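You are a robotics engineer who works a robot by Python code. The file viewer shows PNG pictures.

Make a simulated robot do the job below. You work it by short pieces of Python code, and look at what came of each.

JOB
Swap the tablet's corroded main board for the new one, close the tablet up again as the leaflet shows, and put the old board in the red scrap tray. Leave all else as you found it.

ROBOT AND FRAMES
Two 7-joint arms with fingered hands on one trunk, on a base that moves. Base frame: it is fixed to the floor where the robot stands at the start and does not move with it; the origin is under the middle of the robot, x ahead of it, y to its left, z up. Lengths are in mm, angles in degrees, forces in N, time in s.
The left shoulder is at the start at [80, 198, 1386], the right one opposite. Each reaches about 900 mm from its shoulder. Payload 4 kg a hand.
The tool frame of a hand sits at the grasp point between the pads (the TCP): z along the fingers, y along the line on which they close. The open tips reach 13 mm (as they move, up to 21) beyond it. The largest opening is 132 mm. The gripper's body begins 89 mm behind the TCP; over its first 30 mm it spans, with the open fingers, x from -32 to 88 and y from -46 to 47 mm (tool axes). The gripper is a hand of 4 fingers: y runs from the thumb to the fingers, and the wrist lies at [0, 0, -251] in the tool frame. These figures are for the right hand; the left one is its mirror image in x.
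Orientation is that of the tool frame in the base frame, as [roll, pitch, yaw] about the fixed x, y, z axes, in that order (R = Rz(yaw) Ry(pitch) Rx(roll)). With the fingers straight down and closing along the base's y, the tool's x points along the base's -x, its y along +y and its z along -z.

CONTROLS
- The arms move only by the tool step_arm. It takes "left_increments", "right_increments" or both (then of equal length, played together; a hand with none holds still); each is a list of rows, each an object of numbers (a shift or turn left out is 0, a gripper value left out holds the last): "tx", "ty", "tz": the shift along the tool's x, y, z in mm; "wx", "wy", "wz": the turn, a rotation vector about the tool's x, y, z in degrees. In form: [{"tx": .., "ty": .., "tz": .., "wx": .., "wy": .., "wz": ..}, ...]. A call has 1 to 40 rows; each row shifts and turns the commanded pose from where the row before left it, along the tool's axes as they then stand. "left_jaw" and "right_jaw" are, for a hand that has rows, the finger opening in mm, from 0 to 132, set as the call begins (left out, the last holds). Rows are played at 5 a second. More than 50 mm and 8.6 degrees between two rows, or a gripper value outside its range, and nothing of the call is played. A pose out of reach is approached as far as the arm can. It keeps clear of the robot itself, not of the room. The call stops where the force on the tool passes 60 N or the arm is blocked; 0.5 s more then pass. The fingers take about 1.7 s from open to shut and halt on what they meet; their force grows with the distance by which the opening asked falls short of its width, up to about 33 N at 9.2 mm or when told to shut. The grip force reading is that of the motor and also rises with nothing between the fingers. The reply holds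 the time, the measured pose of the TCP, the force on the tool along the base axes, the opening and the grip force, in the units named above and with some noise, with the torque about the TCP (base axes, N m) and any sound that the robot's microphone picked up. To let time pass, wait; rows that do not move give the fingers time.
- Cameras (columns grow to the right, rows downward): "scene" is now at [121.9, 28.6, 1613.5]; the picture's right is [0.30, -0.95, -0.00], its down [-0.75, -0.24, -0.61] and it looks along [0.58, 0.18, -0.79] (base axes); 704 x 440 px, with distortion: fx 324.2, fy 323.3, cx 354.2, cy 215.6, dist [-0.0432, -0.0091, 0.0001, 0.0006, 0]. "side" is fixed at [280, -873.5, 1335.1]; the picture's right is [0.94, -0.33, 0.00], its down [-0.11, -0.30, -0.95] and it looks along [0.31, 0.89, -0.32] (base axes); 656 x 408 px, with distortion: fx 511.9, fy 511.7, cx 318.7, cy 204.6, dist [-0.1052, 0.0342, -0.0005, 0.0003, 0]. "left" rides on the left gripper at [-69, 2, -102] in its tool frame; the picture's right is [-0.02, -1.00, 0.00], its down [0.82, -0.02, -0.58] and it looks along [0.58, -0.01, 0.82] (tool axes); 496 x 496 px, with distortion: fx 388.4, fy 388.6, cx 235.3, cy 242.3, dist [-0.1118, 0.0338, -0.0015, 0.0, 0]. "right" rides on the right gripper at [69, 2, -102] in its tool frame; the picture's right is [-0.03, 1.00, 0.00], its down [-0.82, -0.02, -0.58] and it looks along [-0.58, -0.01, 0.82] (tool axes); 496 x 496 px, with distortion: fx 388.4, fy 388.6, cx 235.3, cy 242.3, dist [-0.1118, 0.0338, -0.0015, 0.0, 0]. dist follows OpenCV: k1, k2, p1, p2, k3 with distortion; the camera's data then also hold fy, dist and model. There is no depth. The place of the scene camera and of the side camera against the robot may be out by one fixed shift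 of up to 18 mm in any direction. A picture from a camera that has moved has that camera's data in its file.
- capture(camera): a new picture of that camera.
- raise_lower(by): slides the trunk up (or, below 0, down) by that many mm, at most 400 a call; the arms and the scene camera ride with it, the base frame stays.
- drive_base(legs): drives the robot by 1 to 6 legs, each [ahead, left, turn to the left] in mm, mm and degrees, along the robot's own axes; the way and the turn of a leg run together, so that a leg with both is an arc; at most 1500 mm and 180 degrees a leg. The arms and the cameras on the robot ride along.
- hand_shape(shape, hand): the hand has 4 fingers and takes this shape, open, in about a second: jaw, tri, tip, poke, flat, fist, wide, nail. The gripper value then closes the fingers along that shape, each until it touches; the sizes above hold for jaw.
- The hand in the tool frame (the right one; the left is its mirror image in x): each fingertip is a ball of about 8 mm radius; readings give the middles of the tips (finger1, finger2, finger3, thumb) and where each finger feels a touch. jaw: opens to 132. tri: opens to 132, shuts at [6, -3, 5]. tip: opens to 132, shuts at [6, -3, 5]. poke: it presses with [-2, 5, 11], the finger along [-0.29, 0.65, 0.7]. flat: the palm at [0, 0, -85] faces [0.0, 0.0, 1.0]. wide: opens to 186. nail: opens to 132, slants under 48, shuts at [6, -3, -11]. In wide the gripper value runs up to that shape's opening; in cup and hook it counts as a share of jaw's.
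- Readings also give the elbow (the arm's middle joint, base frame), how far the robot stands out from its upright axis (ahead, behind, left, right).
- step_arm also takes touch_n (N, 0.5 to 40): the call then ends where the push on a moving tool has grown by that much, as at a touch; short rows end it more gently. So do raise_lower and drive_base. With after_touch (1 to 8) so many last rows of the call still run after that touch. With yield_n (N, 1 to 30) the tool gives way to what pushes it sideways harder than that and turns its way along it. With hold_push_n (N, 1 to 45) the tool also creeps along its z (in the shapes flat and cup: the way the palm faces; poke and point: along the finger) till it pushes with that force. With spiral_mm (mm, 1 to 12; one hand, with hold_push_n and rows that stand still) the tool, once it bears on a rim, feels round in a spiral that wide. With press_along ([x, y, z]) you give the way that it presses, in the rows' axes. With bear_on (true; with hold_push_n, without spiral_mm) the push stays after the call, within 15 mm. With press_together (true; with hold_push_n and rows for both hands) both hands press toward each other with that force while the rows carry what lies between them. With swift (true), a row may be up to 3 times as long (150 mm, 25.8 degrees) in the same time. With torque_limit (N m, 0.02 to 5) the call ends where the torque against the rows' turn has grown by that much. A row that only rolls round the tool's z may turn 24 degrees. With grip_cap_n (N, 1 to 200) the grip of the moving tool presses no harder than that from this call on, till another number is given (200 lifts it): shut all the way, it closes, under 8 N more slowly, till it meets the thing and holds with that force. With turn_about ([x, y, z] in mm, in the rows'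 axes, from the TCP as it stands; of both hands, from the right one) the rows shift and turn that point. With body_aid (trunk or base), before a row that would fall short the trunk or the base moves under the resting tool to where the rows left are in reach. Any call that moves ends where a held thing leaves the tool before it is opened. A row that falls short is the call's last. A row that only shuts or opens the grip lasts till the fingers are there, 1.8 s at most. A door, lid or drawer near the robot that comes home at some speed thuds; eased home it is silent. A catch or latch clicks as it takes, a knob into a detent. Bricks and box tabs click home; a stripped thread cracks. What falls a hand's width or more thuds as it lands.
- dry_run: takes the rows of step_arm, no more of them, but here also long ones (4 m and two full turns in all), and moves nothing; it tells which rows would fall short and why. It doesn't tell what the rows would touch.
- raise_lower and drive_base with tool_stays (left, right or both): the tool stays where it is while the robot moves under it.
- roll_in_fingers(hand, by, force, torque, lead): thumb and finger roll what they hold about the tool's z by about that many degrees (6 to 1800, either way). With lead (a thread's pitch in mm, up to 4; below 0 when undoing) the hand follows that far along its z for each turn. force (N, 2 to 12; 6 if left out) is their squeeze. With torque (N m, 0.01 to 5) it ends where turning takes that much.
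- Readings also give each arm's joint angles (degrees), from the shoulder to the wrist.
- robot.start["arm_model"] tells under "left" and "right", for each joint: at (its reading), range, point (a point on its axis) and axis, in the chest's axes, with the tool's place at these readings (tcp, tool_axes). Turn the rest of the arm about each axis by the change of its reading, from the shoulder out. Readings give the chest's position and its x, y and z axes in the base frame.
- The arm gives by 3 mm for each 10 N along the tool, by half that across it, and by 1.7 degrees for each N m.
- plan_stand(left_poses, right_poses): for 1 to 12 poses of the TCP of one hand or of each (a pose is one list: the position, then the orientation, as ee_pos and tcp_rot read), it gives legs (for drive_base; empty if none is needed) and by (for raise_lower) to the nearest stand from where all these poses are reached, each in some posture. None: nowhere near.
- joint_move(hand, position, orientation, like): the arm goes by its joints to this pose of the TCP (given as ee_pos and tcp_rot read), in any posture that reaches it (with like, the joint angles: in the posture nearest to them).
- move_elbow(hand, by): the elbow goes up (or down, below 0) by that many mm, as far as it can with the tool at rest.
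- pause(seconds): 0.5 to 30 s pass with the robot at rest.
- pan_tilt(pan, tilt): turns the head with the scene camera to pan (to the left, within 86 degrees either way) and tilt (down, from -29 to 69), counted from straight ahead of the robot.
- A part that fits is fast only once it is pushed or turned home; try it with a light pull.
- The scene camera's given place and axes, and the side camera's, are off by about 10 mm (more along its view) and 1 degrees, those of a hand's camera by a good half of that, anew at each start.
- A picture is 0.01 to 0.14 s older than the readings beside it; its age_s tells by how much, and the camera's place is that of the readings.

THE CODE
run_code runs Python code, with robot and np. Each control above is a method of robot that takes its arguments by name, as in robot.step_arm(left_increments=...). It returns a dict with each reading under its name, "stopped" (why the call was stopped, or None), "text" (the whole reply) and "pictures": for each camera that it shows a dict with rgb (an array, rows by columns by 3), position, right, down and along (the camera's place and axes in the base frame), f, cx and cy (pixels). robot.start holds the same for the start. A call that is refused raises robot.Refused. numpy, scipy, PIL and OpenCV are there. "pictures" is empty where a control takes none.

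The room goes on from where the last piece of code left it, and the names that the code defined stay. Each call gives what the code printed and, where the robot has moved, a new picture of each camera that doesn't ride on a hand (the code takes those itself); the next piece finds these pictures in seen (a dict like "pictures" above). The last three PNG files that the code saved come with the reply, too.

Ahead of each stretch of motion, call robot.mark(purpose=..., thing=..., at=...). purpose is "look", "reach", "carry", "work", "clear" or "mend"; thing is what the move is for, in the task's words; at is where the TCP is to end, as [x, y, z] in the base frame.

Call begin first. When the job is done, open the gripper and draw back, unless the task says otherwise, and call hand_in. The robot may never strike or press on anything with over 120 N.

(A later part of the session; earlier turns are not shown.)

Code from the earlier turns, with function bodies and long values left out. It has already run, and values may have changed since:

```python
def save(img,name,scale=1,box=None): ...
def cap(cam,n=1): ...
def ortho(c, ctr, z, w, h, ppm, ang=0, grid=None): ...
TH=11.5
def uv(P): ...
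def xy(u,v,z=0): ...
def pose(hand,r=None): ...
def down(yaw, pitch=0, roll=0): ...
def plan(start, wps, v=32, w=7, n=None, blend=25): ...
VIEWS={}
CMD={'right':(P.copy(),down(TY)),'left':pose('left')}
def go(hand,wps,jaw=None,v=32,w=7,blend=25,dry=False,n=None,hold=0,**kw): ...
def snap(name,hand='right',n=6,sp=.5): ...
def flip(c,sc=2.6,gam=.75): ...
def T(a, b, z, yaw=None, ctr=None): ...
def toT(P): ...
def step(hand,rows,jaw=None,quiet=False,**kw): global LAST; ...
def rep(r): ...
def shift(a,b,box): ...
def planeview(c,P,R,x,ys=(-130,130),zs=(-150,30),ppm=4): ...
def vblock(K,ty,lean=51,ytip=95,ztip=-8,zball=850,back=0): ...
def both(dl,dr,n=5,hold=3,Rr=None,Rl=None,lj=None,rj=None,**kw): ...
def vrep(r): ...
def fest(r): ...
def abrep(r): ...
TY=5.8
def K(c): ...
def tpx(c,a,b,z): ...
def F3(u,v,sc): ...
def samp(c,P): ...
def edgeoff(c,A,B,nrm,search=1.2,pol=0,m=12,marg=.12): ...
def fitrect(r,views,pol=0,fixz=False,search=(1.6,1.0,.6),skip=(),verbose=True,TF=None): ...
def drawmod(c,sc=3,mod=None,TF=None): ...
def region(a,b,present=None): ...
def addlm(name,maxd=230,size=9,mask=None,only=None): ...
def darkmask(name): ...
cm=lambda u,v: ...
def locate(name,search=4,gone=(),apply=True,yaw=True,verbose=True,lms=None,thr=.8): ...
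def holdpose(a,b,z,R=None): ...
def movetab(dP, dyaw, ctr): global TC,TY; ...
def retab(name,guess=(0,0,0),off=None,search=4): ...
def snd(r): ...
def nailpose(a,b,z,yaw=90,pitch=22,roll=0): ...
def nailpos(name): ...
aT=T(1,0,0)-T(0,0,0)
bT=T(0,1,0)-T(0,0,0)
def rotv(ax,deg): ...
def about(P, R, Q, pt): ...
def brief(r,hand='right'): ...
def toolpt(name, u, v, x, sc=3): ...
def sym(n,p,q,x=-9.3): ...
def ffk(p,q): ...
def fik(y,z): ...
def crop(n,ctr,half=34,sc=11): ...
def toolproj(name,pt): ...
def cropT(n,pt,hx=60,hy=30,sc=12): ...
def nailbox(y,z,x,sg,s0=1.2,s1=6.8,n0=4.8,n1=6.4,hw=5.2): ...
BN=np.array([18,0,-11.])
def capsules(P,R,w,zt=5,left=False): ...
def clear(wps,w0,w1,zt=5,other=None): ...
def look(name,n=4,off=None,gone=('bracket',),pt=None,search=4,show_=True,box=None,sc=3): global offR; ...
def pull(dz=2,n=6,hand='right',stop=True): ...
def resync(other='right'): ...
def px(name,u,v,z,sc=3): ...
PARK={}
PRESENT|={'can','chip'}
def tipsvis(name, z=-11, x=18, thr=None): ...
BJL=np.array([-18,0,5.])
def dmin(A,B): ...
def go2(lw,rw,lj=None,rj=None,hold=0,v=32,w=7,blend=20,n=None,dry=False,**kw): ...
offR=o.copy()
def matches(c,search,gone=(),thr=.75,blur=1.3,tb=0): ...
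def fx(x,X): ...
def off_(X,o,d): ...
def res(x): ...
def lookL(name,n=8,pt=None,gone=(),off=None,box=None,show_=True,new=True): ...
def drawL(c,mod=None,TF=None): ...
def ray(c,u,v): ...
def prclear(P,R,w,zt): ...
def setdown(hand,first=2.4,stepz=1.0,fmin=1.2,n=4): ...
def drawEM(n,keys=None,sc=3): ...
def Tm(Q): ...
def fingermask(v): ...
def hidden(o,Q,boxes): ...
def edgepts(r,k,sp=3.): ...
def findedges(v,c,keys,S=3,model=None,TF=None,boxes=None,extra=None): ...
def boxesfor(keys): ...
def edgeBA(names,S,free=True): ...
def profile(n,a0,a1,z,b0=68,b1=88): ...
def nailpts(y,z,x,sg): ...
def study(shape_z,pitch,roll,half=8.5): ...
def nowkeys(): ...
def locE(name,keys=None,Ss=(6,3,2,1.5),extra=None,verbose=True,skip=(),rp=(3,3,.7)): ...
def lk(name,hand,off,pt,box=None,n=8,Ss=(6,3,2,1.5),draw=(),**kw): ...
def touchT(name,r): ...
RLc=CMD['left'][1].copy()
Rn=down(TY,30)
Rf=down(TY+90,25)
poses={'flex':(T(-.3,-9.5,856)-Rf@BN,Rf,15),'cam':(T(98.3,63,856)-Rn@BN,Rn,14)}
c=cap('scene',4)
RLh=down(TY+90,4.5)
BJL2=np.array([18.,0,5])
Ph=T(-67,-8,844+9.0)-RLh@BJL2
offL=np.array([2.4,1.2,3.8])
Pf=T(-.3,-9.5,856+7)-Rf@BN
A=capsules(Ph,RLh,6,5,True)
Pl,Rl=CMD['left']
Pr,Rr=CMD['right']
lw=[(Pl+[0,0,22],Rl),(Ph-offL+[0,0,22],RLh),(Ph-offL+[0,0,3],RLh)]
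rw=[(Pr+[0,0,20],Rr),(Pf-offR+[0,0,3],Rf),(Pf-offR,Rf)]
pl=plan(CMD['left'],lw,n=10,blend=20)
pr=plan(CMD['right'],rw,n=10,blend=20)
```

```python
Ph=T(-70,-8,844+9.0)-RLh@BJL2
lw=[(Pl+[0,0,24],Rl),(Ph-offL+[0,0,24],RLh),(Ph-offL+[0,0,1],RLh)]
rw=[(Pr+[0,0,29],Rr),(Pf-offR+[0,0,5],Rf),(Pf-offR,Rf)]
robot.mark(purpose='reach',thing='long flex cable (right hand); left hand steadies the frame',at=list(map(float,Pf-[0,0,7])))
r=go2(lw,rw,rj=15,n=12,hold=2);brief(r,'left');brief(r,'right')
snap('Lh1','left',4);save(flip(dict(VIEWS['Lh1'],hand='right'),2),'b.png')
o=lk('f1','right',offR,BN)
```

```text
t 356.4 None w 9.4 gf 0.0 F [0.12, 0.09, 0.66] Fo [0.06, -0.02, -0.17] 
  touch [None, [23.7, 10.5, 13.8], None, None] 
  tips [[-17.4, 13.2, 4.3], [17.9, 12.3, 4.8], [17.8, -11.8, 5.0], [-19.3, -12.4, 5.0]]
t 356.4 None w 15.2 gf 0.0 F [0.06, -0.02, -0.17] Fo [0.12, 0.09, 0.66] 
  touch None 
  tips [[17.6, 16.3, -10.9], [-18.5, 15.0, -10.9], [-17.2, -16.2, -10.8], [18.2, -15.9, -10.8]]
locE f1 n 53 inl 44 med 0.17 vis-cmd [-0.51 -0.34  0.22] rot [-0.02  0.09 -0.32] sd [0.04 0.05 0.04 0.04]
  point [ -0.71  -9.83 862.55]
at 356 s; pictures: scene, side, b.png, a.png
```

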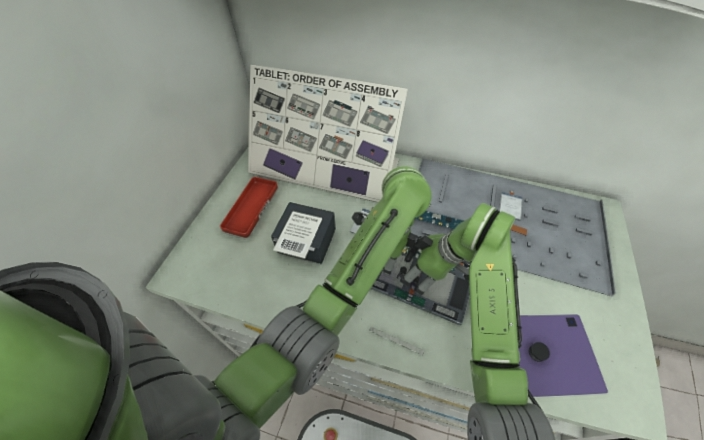

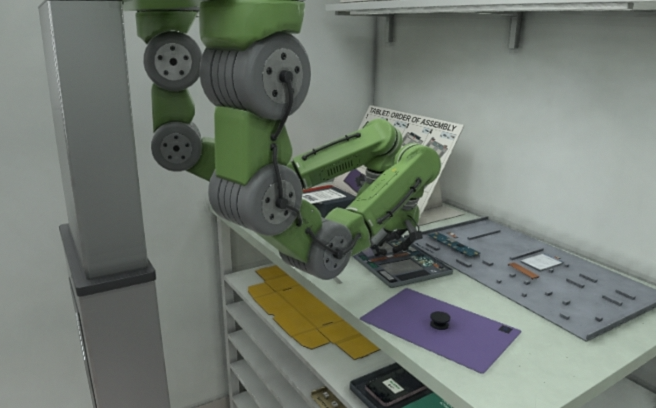

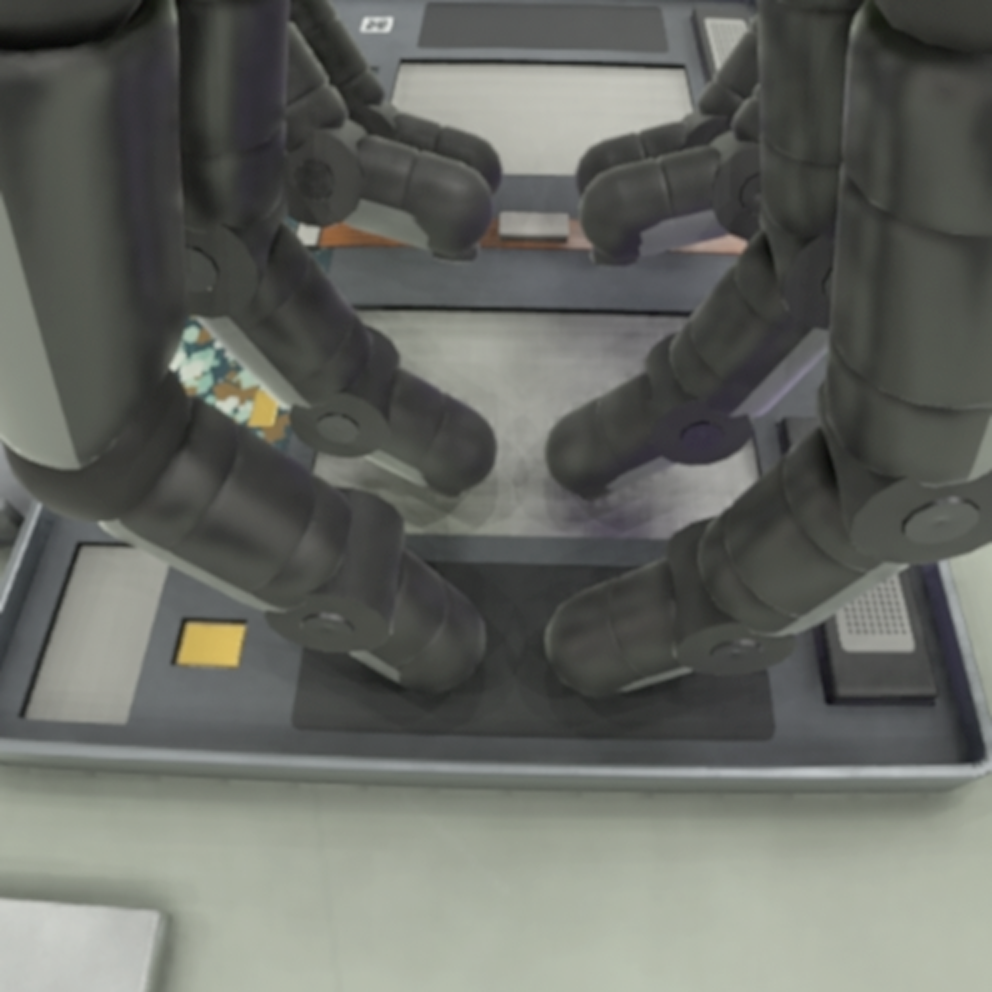

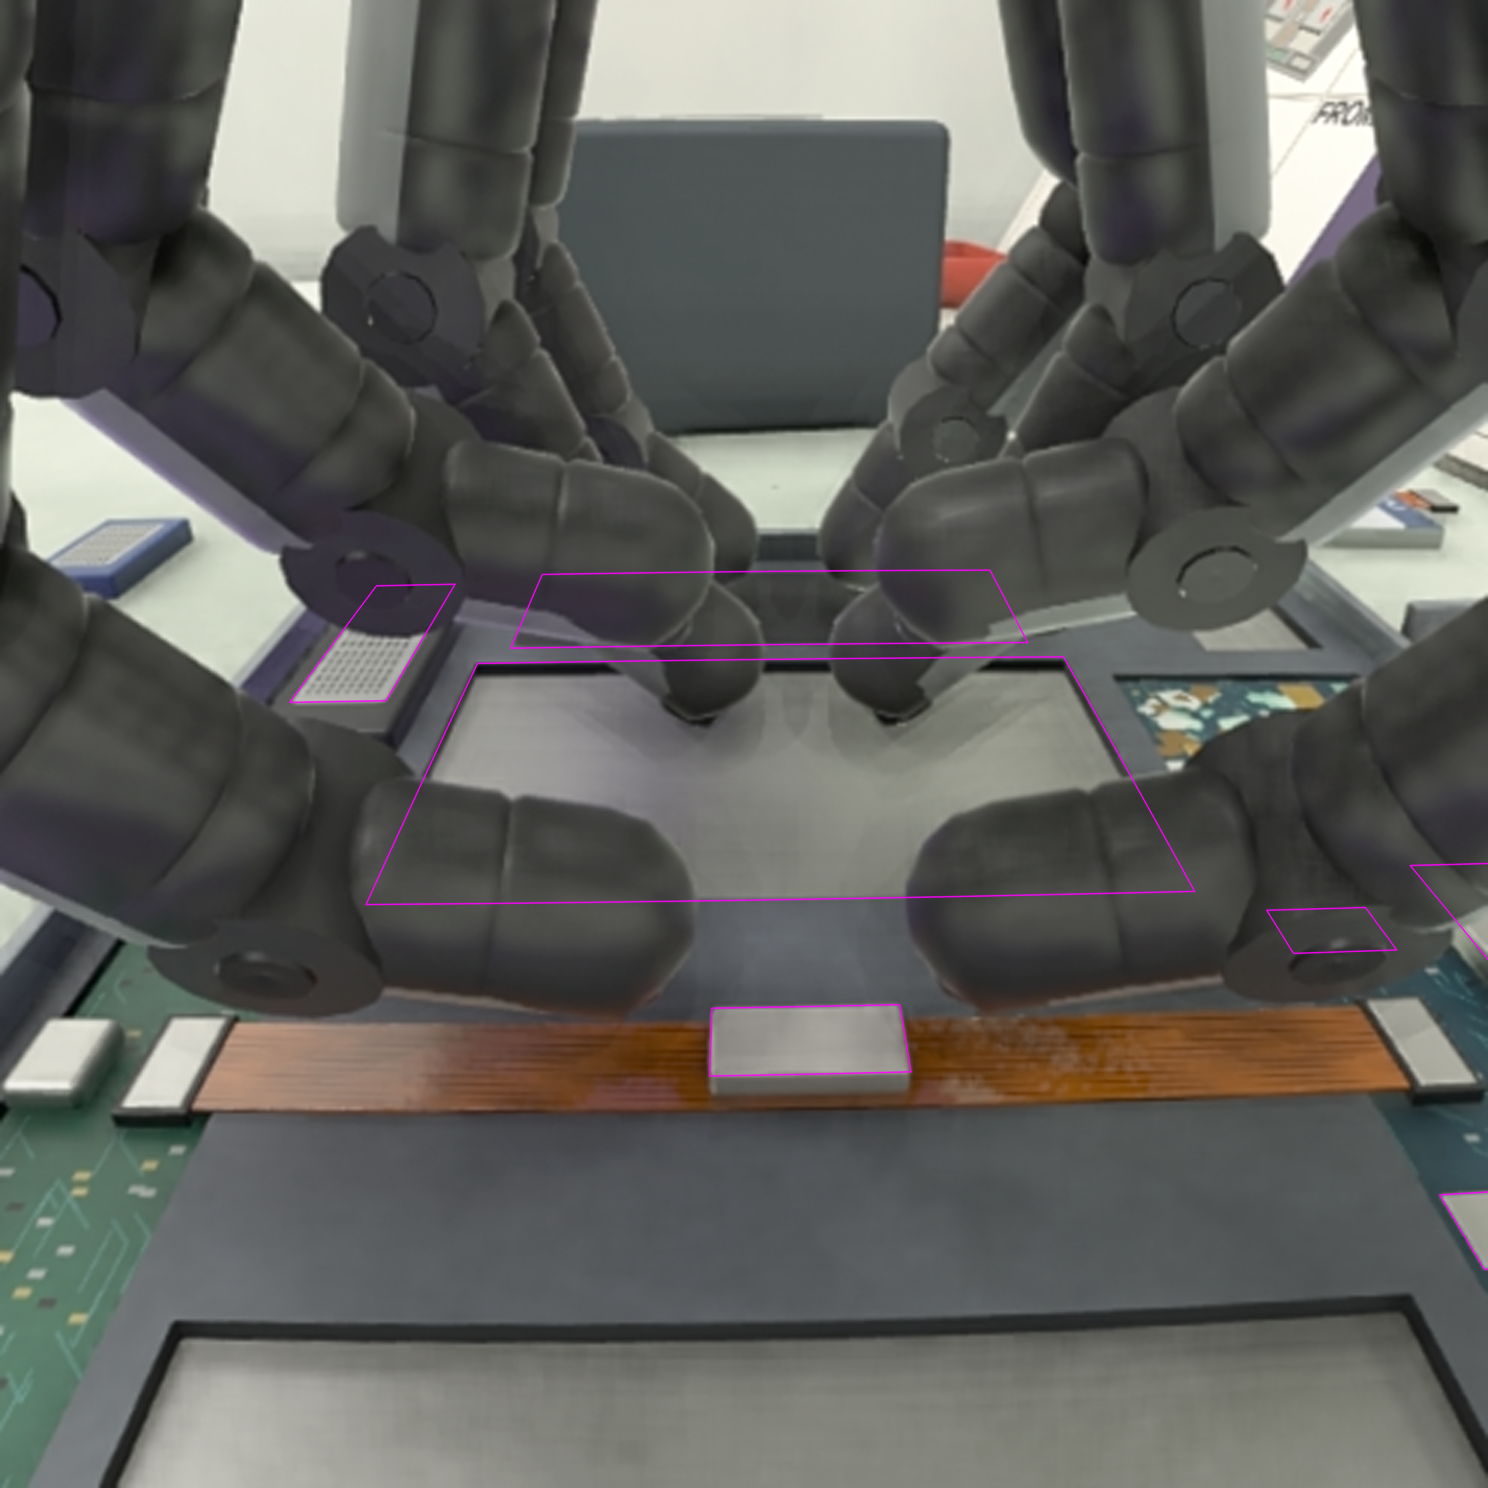

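```python
offR=o
r=both([0,0,-8],1.0*aT+0.3*bT+[0,0,-7.2],n=5,hold=3,quiet=True);brief(r,'left');brief(r,'right')
o=lk('f2','right',offR+[0,0,1],BN,box=(300,650,1300,1250));touchT('f2',r)
```

```text
t 359.1 None w 9.4 gf 0.0 F [-4.09, 0.84, 16.73] Fo [0.1, -0.11, -0.24] 
  touch [None, [23.1, 11.0, 14.4], [22.3, -10.5, 13.3], None] 
  tips [[-17.0, 12.1, 5.1], [17.9, 12.3, 4.8], [17.8, -11.8, 5.0], [-19.1, -12.9, 5.0]]
t 359.1 None w 15.2 gf 0.0 F [0.1, -0.11, -0.24] Fo [-4.09, 0.84, 16.73] 
  touch None 
  tips [[17.6, 16.3, -10.9], [-18.5, 15.0, -10.9], [-17.2, -16.2, -10.8], [18.2, -15.9, -10.8]]
locE f2 n 39 inl 34 med 0.18 vis-cmd [-0.68 -0.9   0.73] rot [ 0.05 -0.08 -0.27] sd [0.08 0.11 0.09 0.08]
  point [  0.83  -9.72 855.86]
at 359 s; pictures: scene, side, a.png
```

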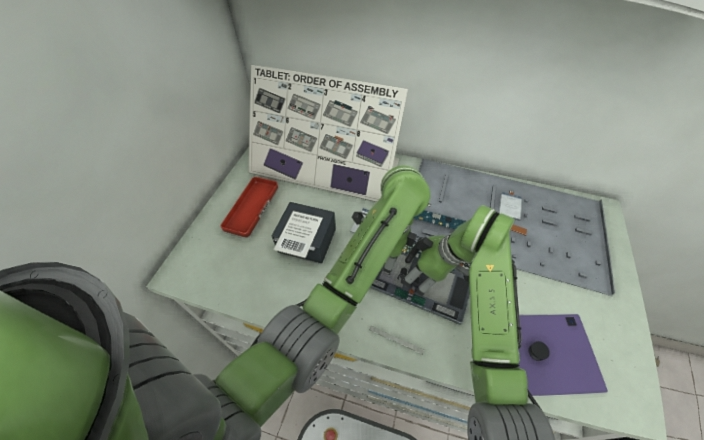

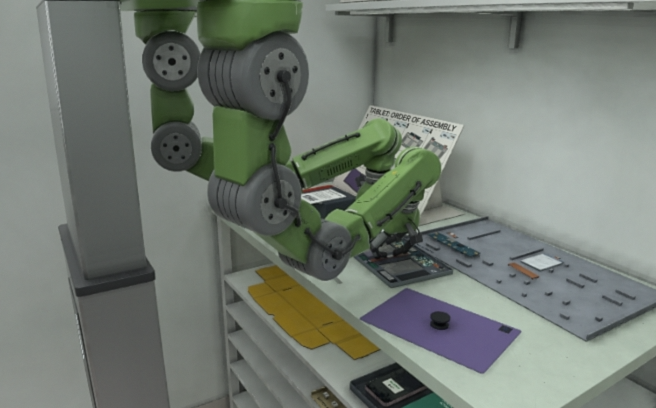

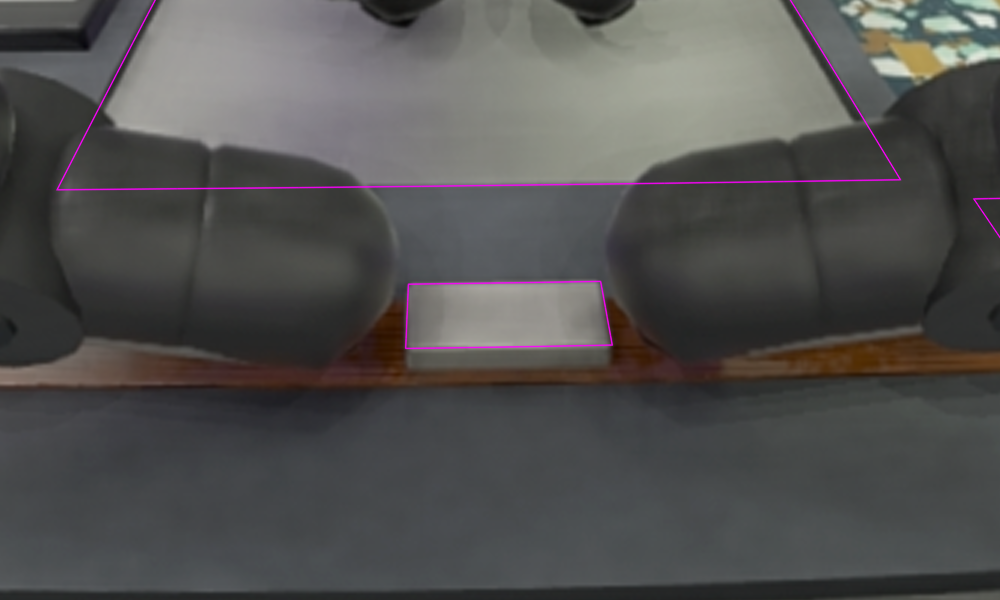

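```python
offR=o
P,R=CMD['right']
r=go('right',[(P+[0,0,-1.3],R)],n=1,hold=2,quiet=True);brief(r)
r=step('right',[{'tz':0.}]*6,jaw=0,quiet=True,grip_cap_n=14);brief(r)
o=lk('f3','right',offR+[0,0,.5],BN,box=(300,650,1300,1250),Ss=(3,2,1.5));touchT('f3',r)
```

```text
t 359.8 None w 15.5 gf 0.0 F [0.18, 0.16, 1.39] Fo [-4.46, 0.52, 16.96] 
  touch [[23.3, 10.3, -2.4], None, None, [22.6, -10.2, -3.3]] 
  tips [[17.7, 16.2, -10.8], [-18.5, 15.0, -10.9], [-17.2, -16.2, -10.8], [18.2, -15.9, -10.8]]
t 361.5 None w 4.9 gf 10.5 F [0.33, -0.08, 1.97] Fo [-5.04, 0.6, 17.45] 
  touch [[19.5, 8.0, -3.1], None, None, [21.3, -7.5, -3.0]] 
  tips [[18.1, 12.7, -11.7], [-16.9, 6.7, -12.0], [-18.0, -6.1, -11.6], [18.5, -13.0, -10.4]]
locE f3 n 31 inl 26 med 0.15 vis-cmd [-0.71 -1.19  1.86] rot [-0.04 -0.02 -0.13] sd [0.09 0.1  0.08 0.06]
  point [  1.12  -9.72 855.74]
   touch at [ -0.9 -17.7 847.9]
   touch at [  0.8  -2.2 847.2]
at 362 s; pictures: scene, side, a.png
```

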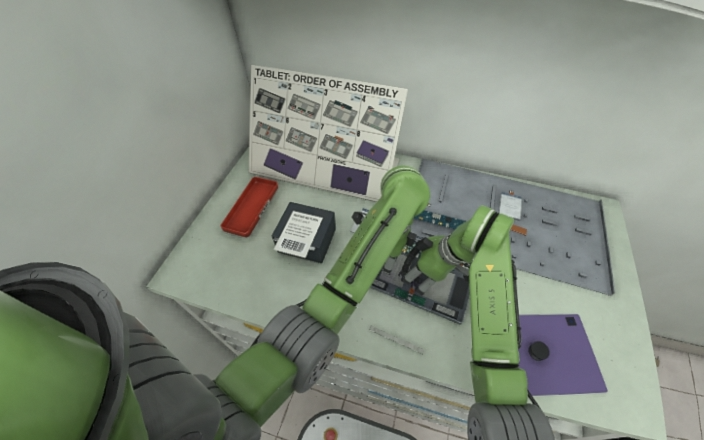

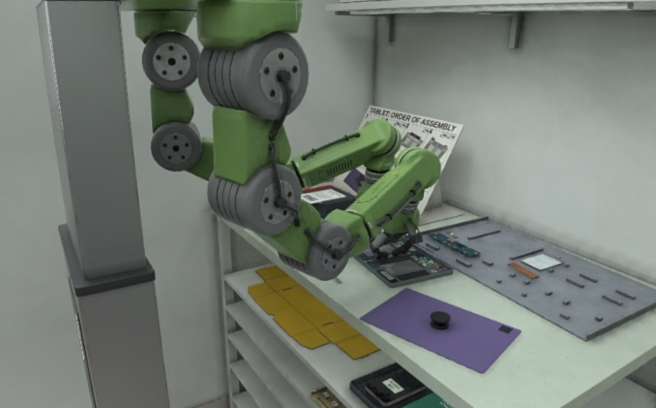

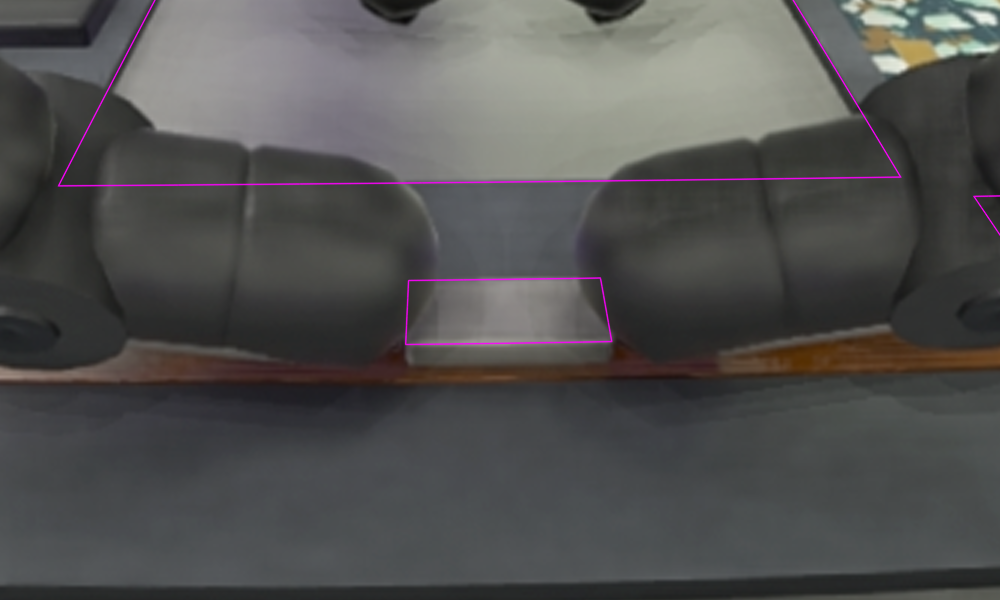

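```python
robot.mark(purpose='work',thing='long flex cable (unplug)',at=list(map(float,CMD['right'][0]+[0,0,8])))
r=pull(2.5,4,'right')
PRESENT.discard('tabL')
o=lk('f4','right',offR,BN,Ss=(6,3,2,1.5));touchT('f4',r)
```

```text
z+2.5 t 362.6 None w 4.1 gf 6.7 F [0.09, -0.61, -0.7] Fo [-3.08, 1.12, 18.06] 
  touch [[19.3, 7.1, -2.5], None, None, [20.5, -8.4, -3.0]] 
  tips [[17.9, 12.8, -10.0], [-16.9, 6.7, -12.0], [-18.0, -6.1, -11.6], [18.1, -13.0, -10.3]]
  z+5.0 t 363.6 None w 3.5 gf 5.9 F [0.22, -0.1, -0.42] Fo [-4.54, 0.54, 18.17] 
  touch [[19.2, 8.2, -2.9], None, None, [21.0, -8.0, -2.3]] 
  tips [[17.9, 12.8, -10.0], [-16.9, 6.7, -12.0], [-18.0, -6.1, -11.6], [18.1, -13.0, -10.3]]
  >> heard: pop
locE f4 n 33 inl 30 med 0.14 vis-cmd [-0.86 -1.16  0.51] rot [ 0.03 -0.03 -0.25] sd [0.06 0.05 0.04 0.03]
  point [  1.08  -9.93 859.33]
   touch at [ -1.3 -18.1 851.4]
   touch at [  0.2  -1.9 850.2]
at 364 s; pictures: scene, side, a.png
```

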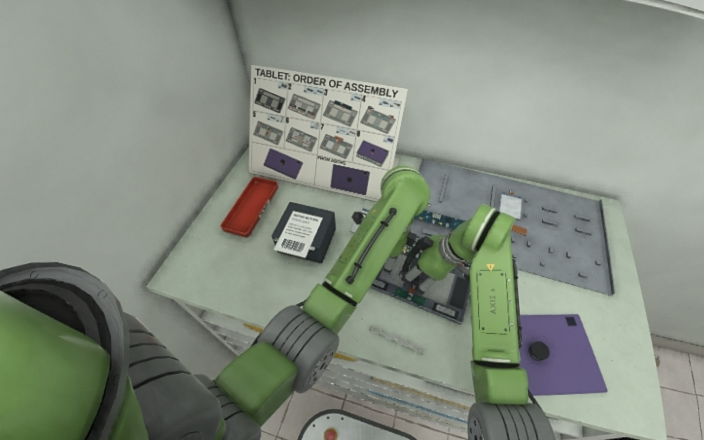

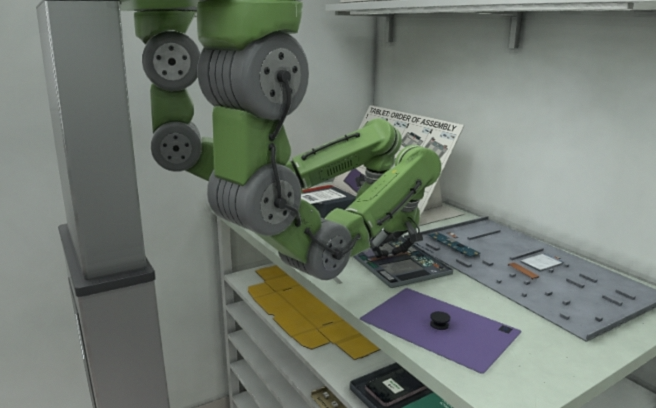

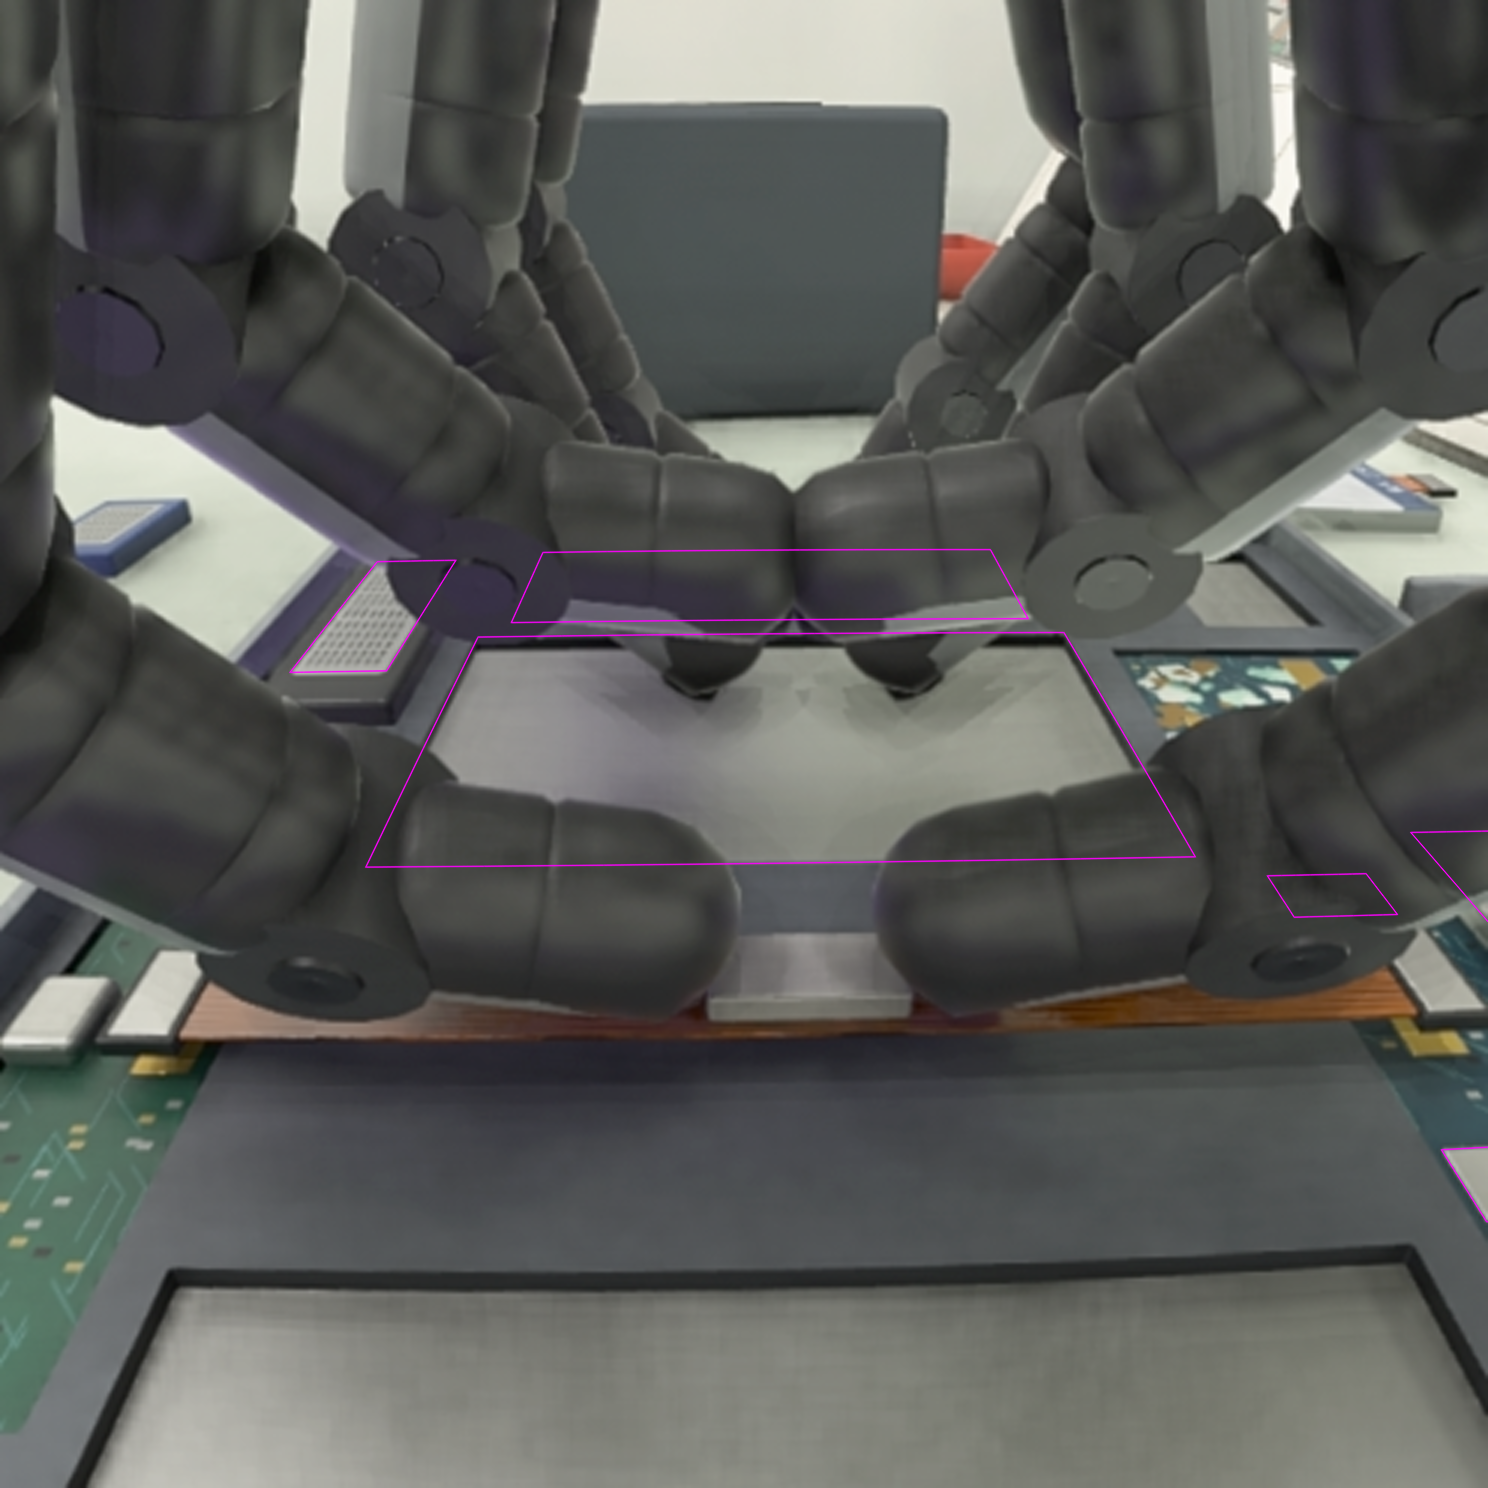

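```python
offR=o
SEAT={'tabL':(VIEWS['f3']['P'].copy(),VIEWS['f3']['R'].copy()),'card':(VIEWS['L20']['P'].copy(),VIEWS['L20']['R'].copy())}
P,R=CMD['right'];Rp=down(TH,25)
Pt=xy(1029,-150,844.6+1.6+9.2+4)-Rp@BN-offR
wps=[(P+[0,0,22]+8*aT,R),(Pt+[0,0,22],Rp),(Pt,Rp)]
print(clear(wps,5,5,-11));go('right',wps,dry=True)
A=capsules(*pose('left'),9,5,True)
for p,r_ in plan(CMD['right'],wps):
    c=p+r_@BN-[0,0,9];E=np.array([[*(c+r_[:,1]*t),7] for t in np.linspace(-56,56,15)]);print(round(dmin(A,E)),end=' ')
```

```text
[(12, 849), (15, 857), (19, 867), (26, 871), (23, 871), (24, 871), (31, 871), (40, 871), (54, 871), (71, 871), (83, 871), (92, 871), (96, 871), (102, 871), (112, 867), (114, 858), (114, 849)]
16 rows: every row is in reach
51 53 56 56 56 57 52 52 58 69 85 104 126 149 176 183 185
at 364 s; pictures: scene, side
```

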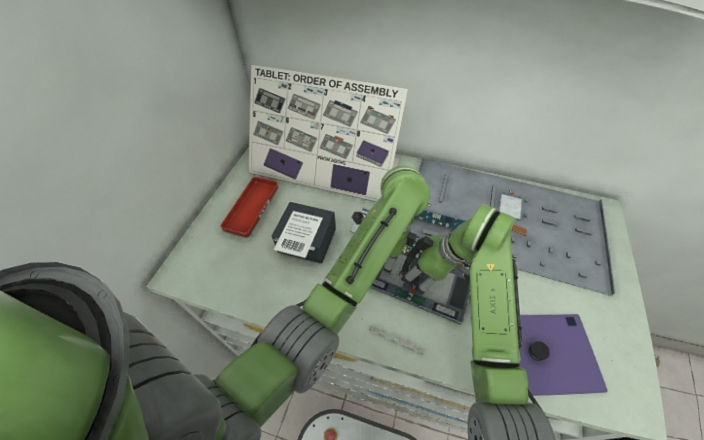

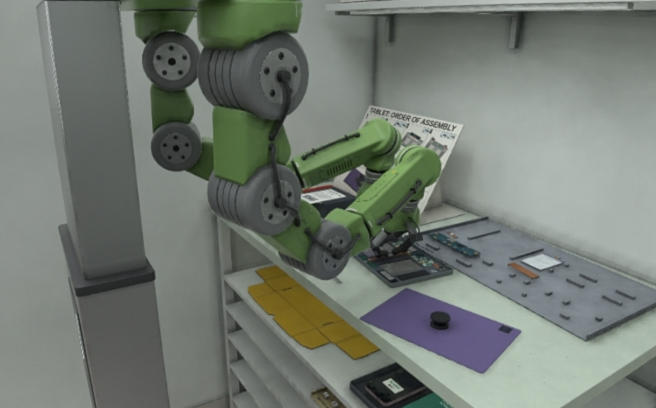

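```python
robot.mark(purpose='carry',thing='long flex cable (park on the parts mat)',at=list(map(float,Pt-[0,0,4])))
r=go('right',wps,hold=2,quiet=True);brief(r)
snap('fL_0','right',6);VIEWS['fL_0']['P']=VIEWS['fL_0']['P0']+offR;save(flip(VIEWS['fL_0'],3),'a.png')
```

```text
t 367.4 None w 4.1 gf 5.8 F [0.29, -0.14, -0.09] Fo [-4.18, 0.6, 17.74] 
  touch [[23.1, 7.9, -2.6], None, None, [19.1, -9.1, -3.4]] 
  tips [[17.9, 12.8, -10.0], [-16.9, 6.7, -12.0], [-18.0, -6.1, -11.6], [19.7, -12.9, -10.0]]
at 367 s; pictures: scene, side, a.png
```

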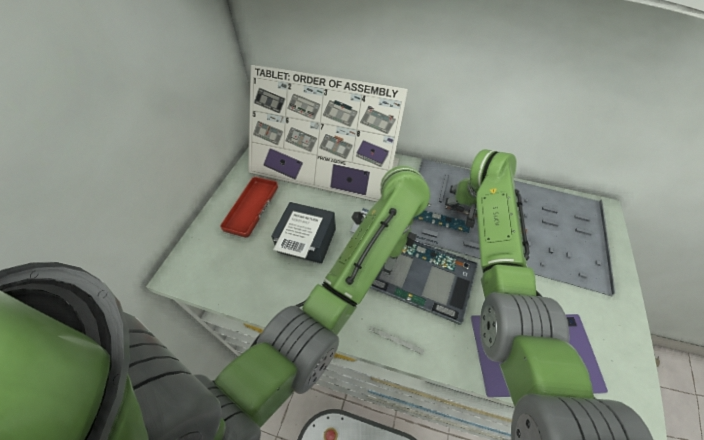

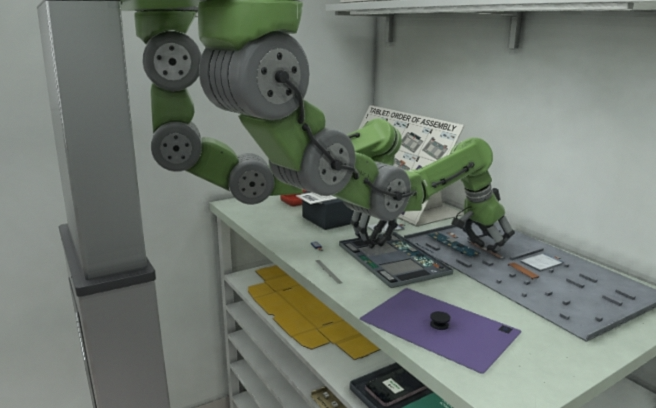

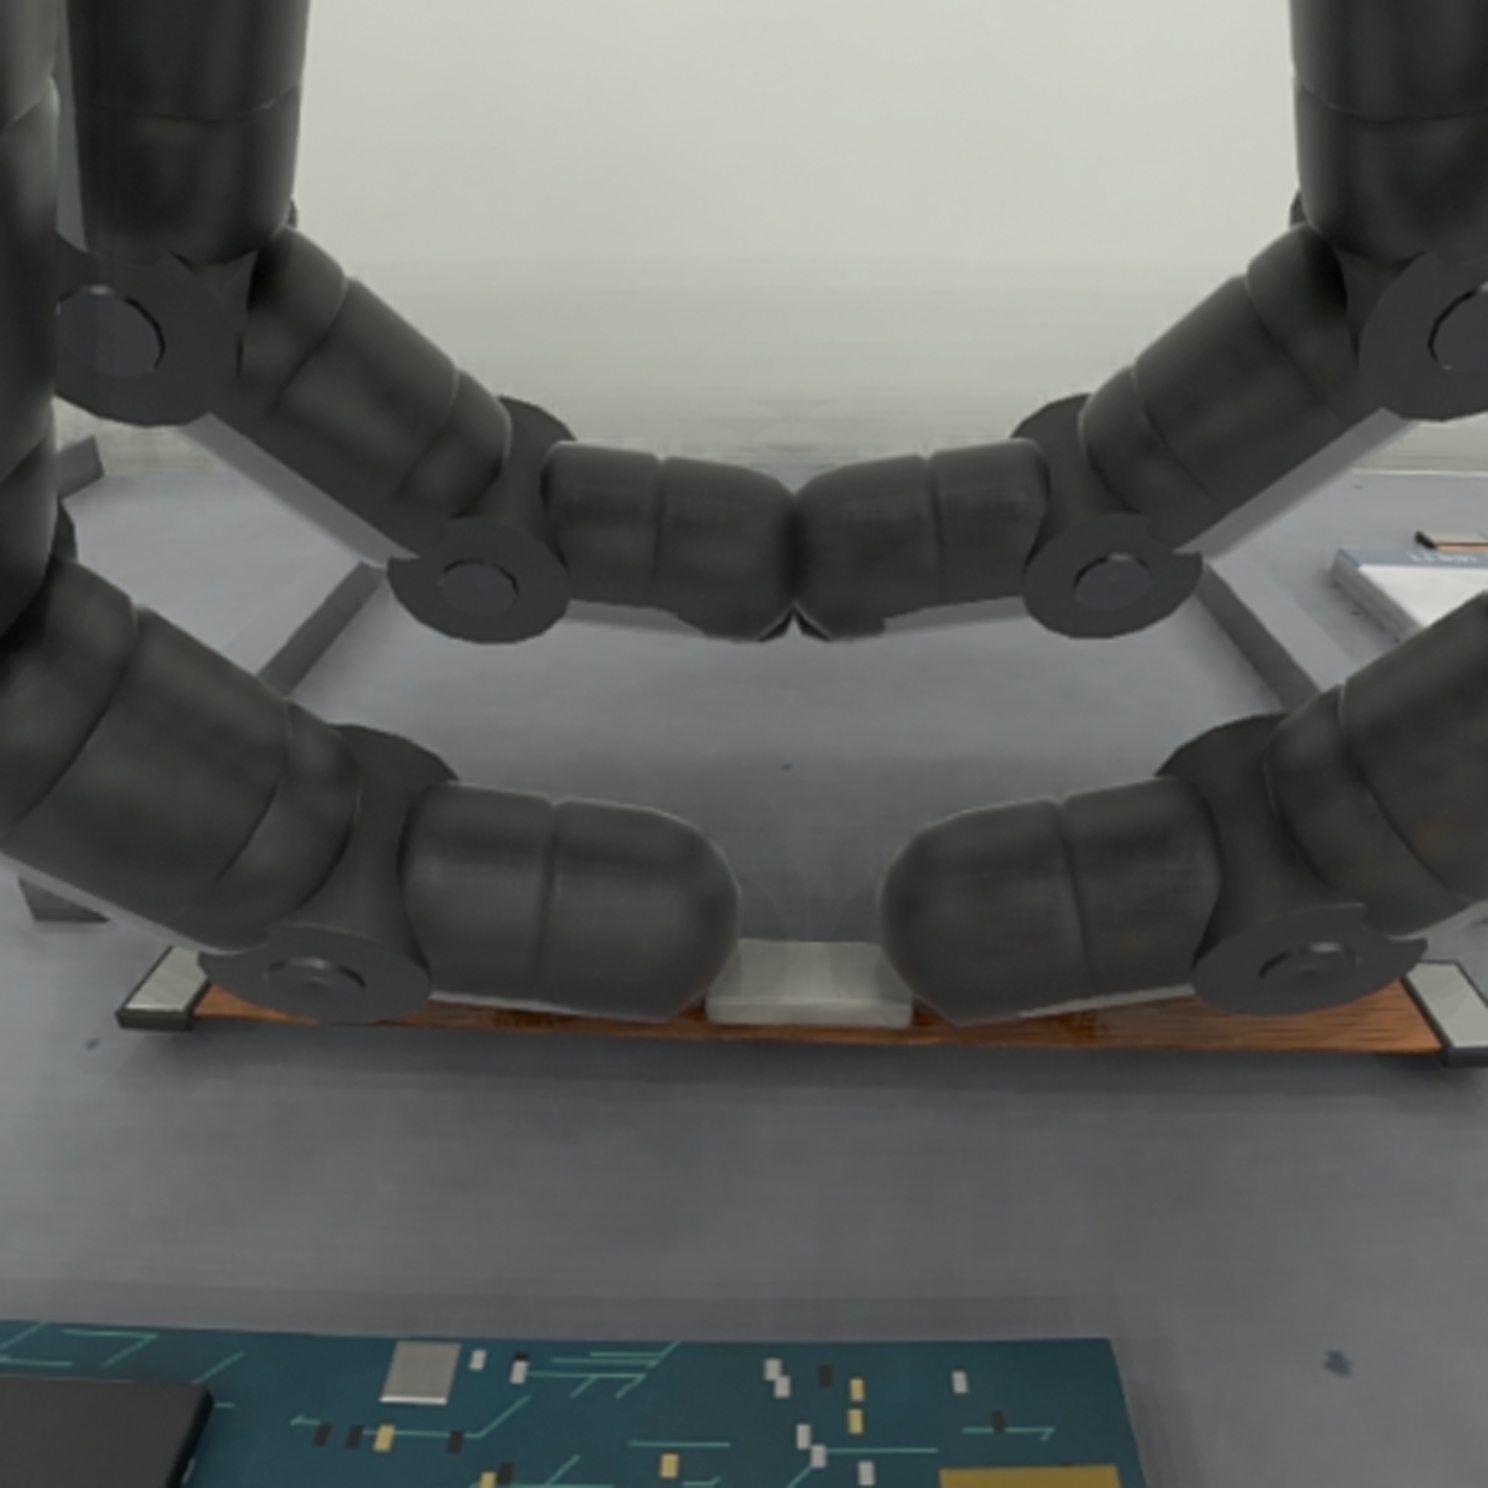

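```python
r=setdown('right',first=3.2,stepz=1.0,fmin=0.9,n=5)
snap('fL_park0','right',6);PARK['tabL']=(CMD['right'][0].copy(),CMD['right'][1].copy())
P,R=CMD['right'];print(uv(P+offR+R@BN))
robot.mark(purpose='clear',thing='long flex cable',at=list(map(float,P+[0,0,2])))
r=go('right',[(P+[0,0,1.2],R)],jaw=15,n=2,hold=2,quiet=True);brief(r)
snap('fL_park','right',6);save(flip(VIEWS['fL_park'],3),'a.png',1,(0,700,1488,1250))
```

```text
down 0 [-0.06, -0.09, 0.16] [[23.0, 8.2, -2.7], None, None, [18.9, -8.1, -3.4]]
  down 1 [-0.14, -0.29, 0.97] [[23.1, 8.2, -3.1], None, None, [18.8, -9.2, -2.9]]
[1029.  -150.   855.2]
t 371.2 None w 14.9 gf 0.0 F [0.18, -0.34, -0.37] Fo [-4.62, 0.97, 17.04] 
  touch None 
  tips [[18.0, 16.1, -10.9], [-18.1, 15.2, -11.3], [-17.6, -15.2, -10.8], [17.4, -16.3, -11.3]]
at 371 s; pictures: scene, side, a.png
```

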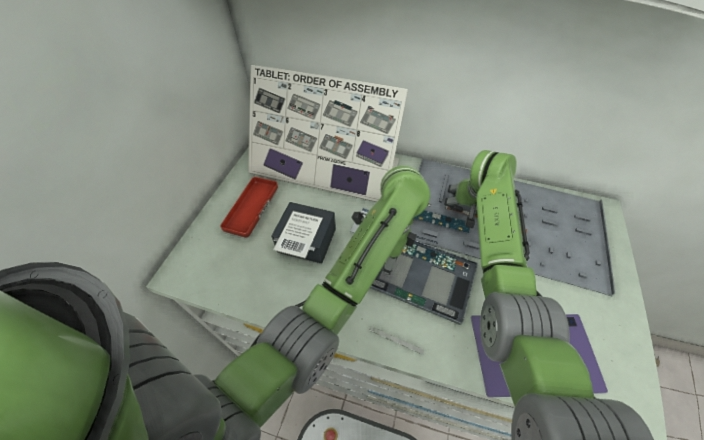

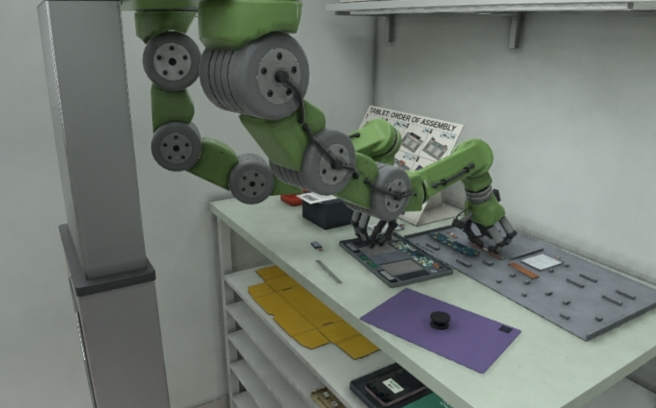

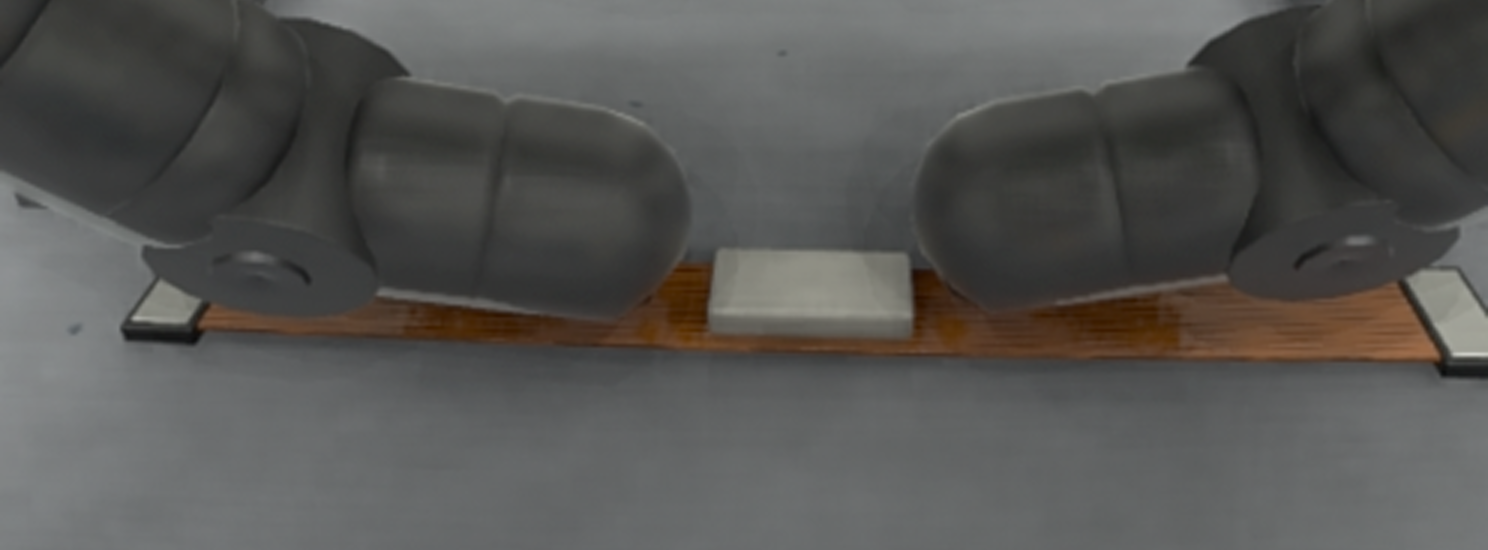

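```python
P,R=CMD['right'];Rn=down(TY,28)
offR=np.array([-.5,-.8,.5])
Pt=T(98.35,63.6,864)-Rn@BN-offR
wps=[(P+[0,0,24],R),(Pt+[0,0,16],Rn),(Pt,Rn)]
print(clear(wps,15,13,-11))
if go('right',wps,dry=True):
    robot.mark(purpose='reach',thing='camera module',at=list(map(float,Pt-[0,0,8])))
    r=go('right',wps,jaw=12,hold=2,quiet=True);brief(r)
    o=lk('c1','right',offR,BN)
```

```text
[(114, 846), (113, 855), (109, 867), (92, 870), (79, 870), (71, 870), (69, 870), (74, 869), (76, 862), (77, 854)]
9 rows: every row is in reach
t 373.5 None w 11.4 gf 0.0 F [0.46, -0.01, -0.11] Fo [-3.71, 0.54, 17.92] 
  touch None 
  tips [[17.9, 14.2, -10.4], [-18.3, 14.1, -11.1], [-17.7, -14.2, -12.3], [17.8, -14.1, -10.7]]
locE c1 n 34 inl 33 med 0.16 vis-cmd [-0.86 -1.56 -0.45] rot [-0.02  0.02 -0.05] sd [0.11 0.04 0.12 0.08]
  point [ 99.05  63.18 863.01]
at 374 s; pictures: scene, side, a.png
```

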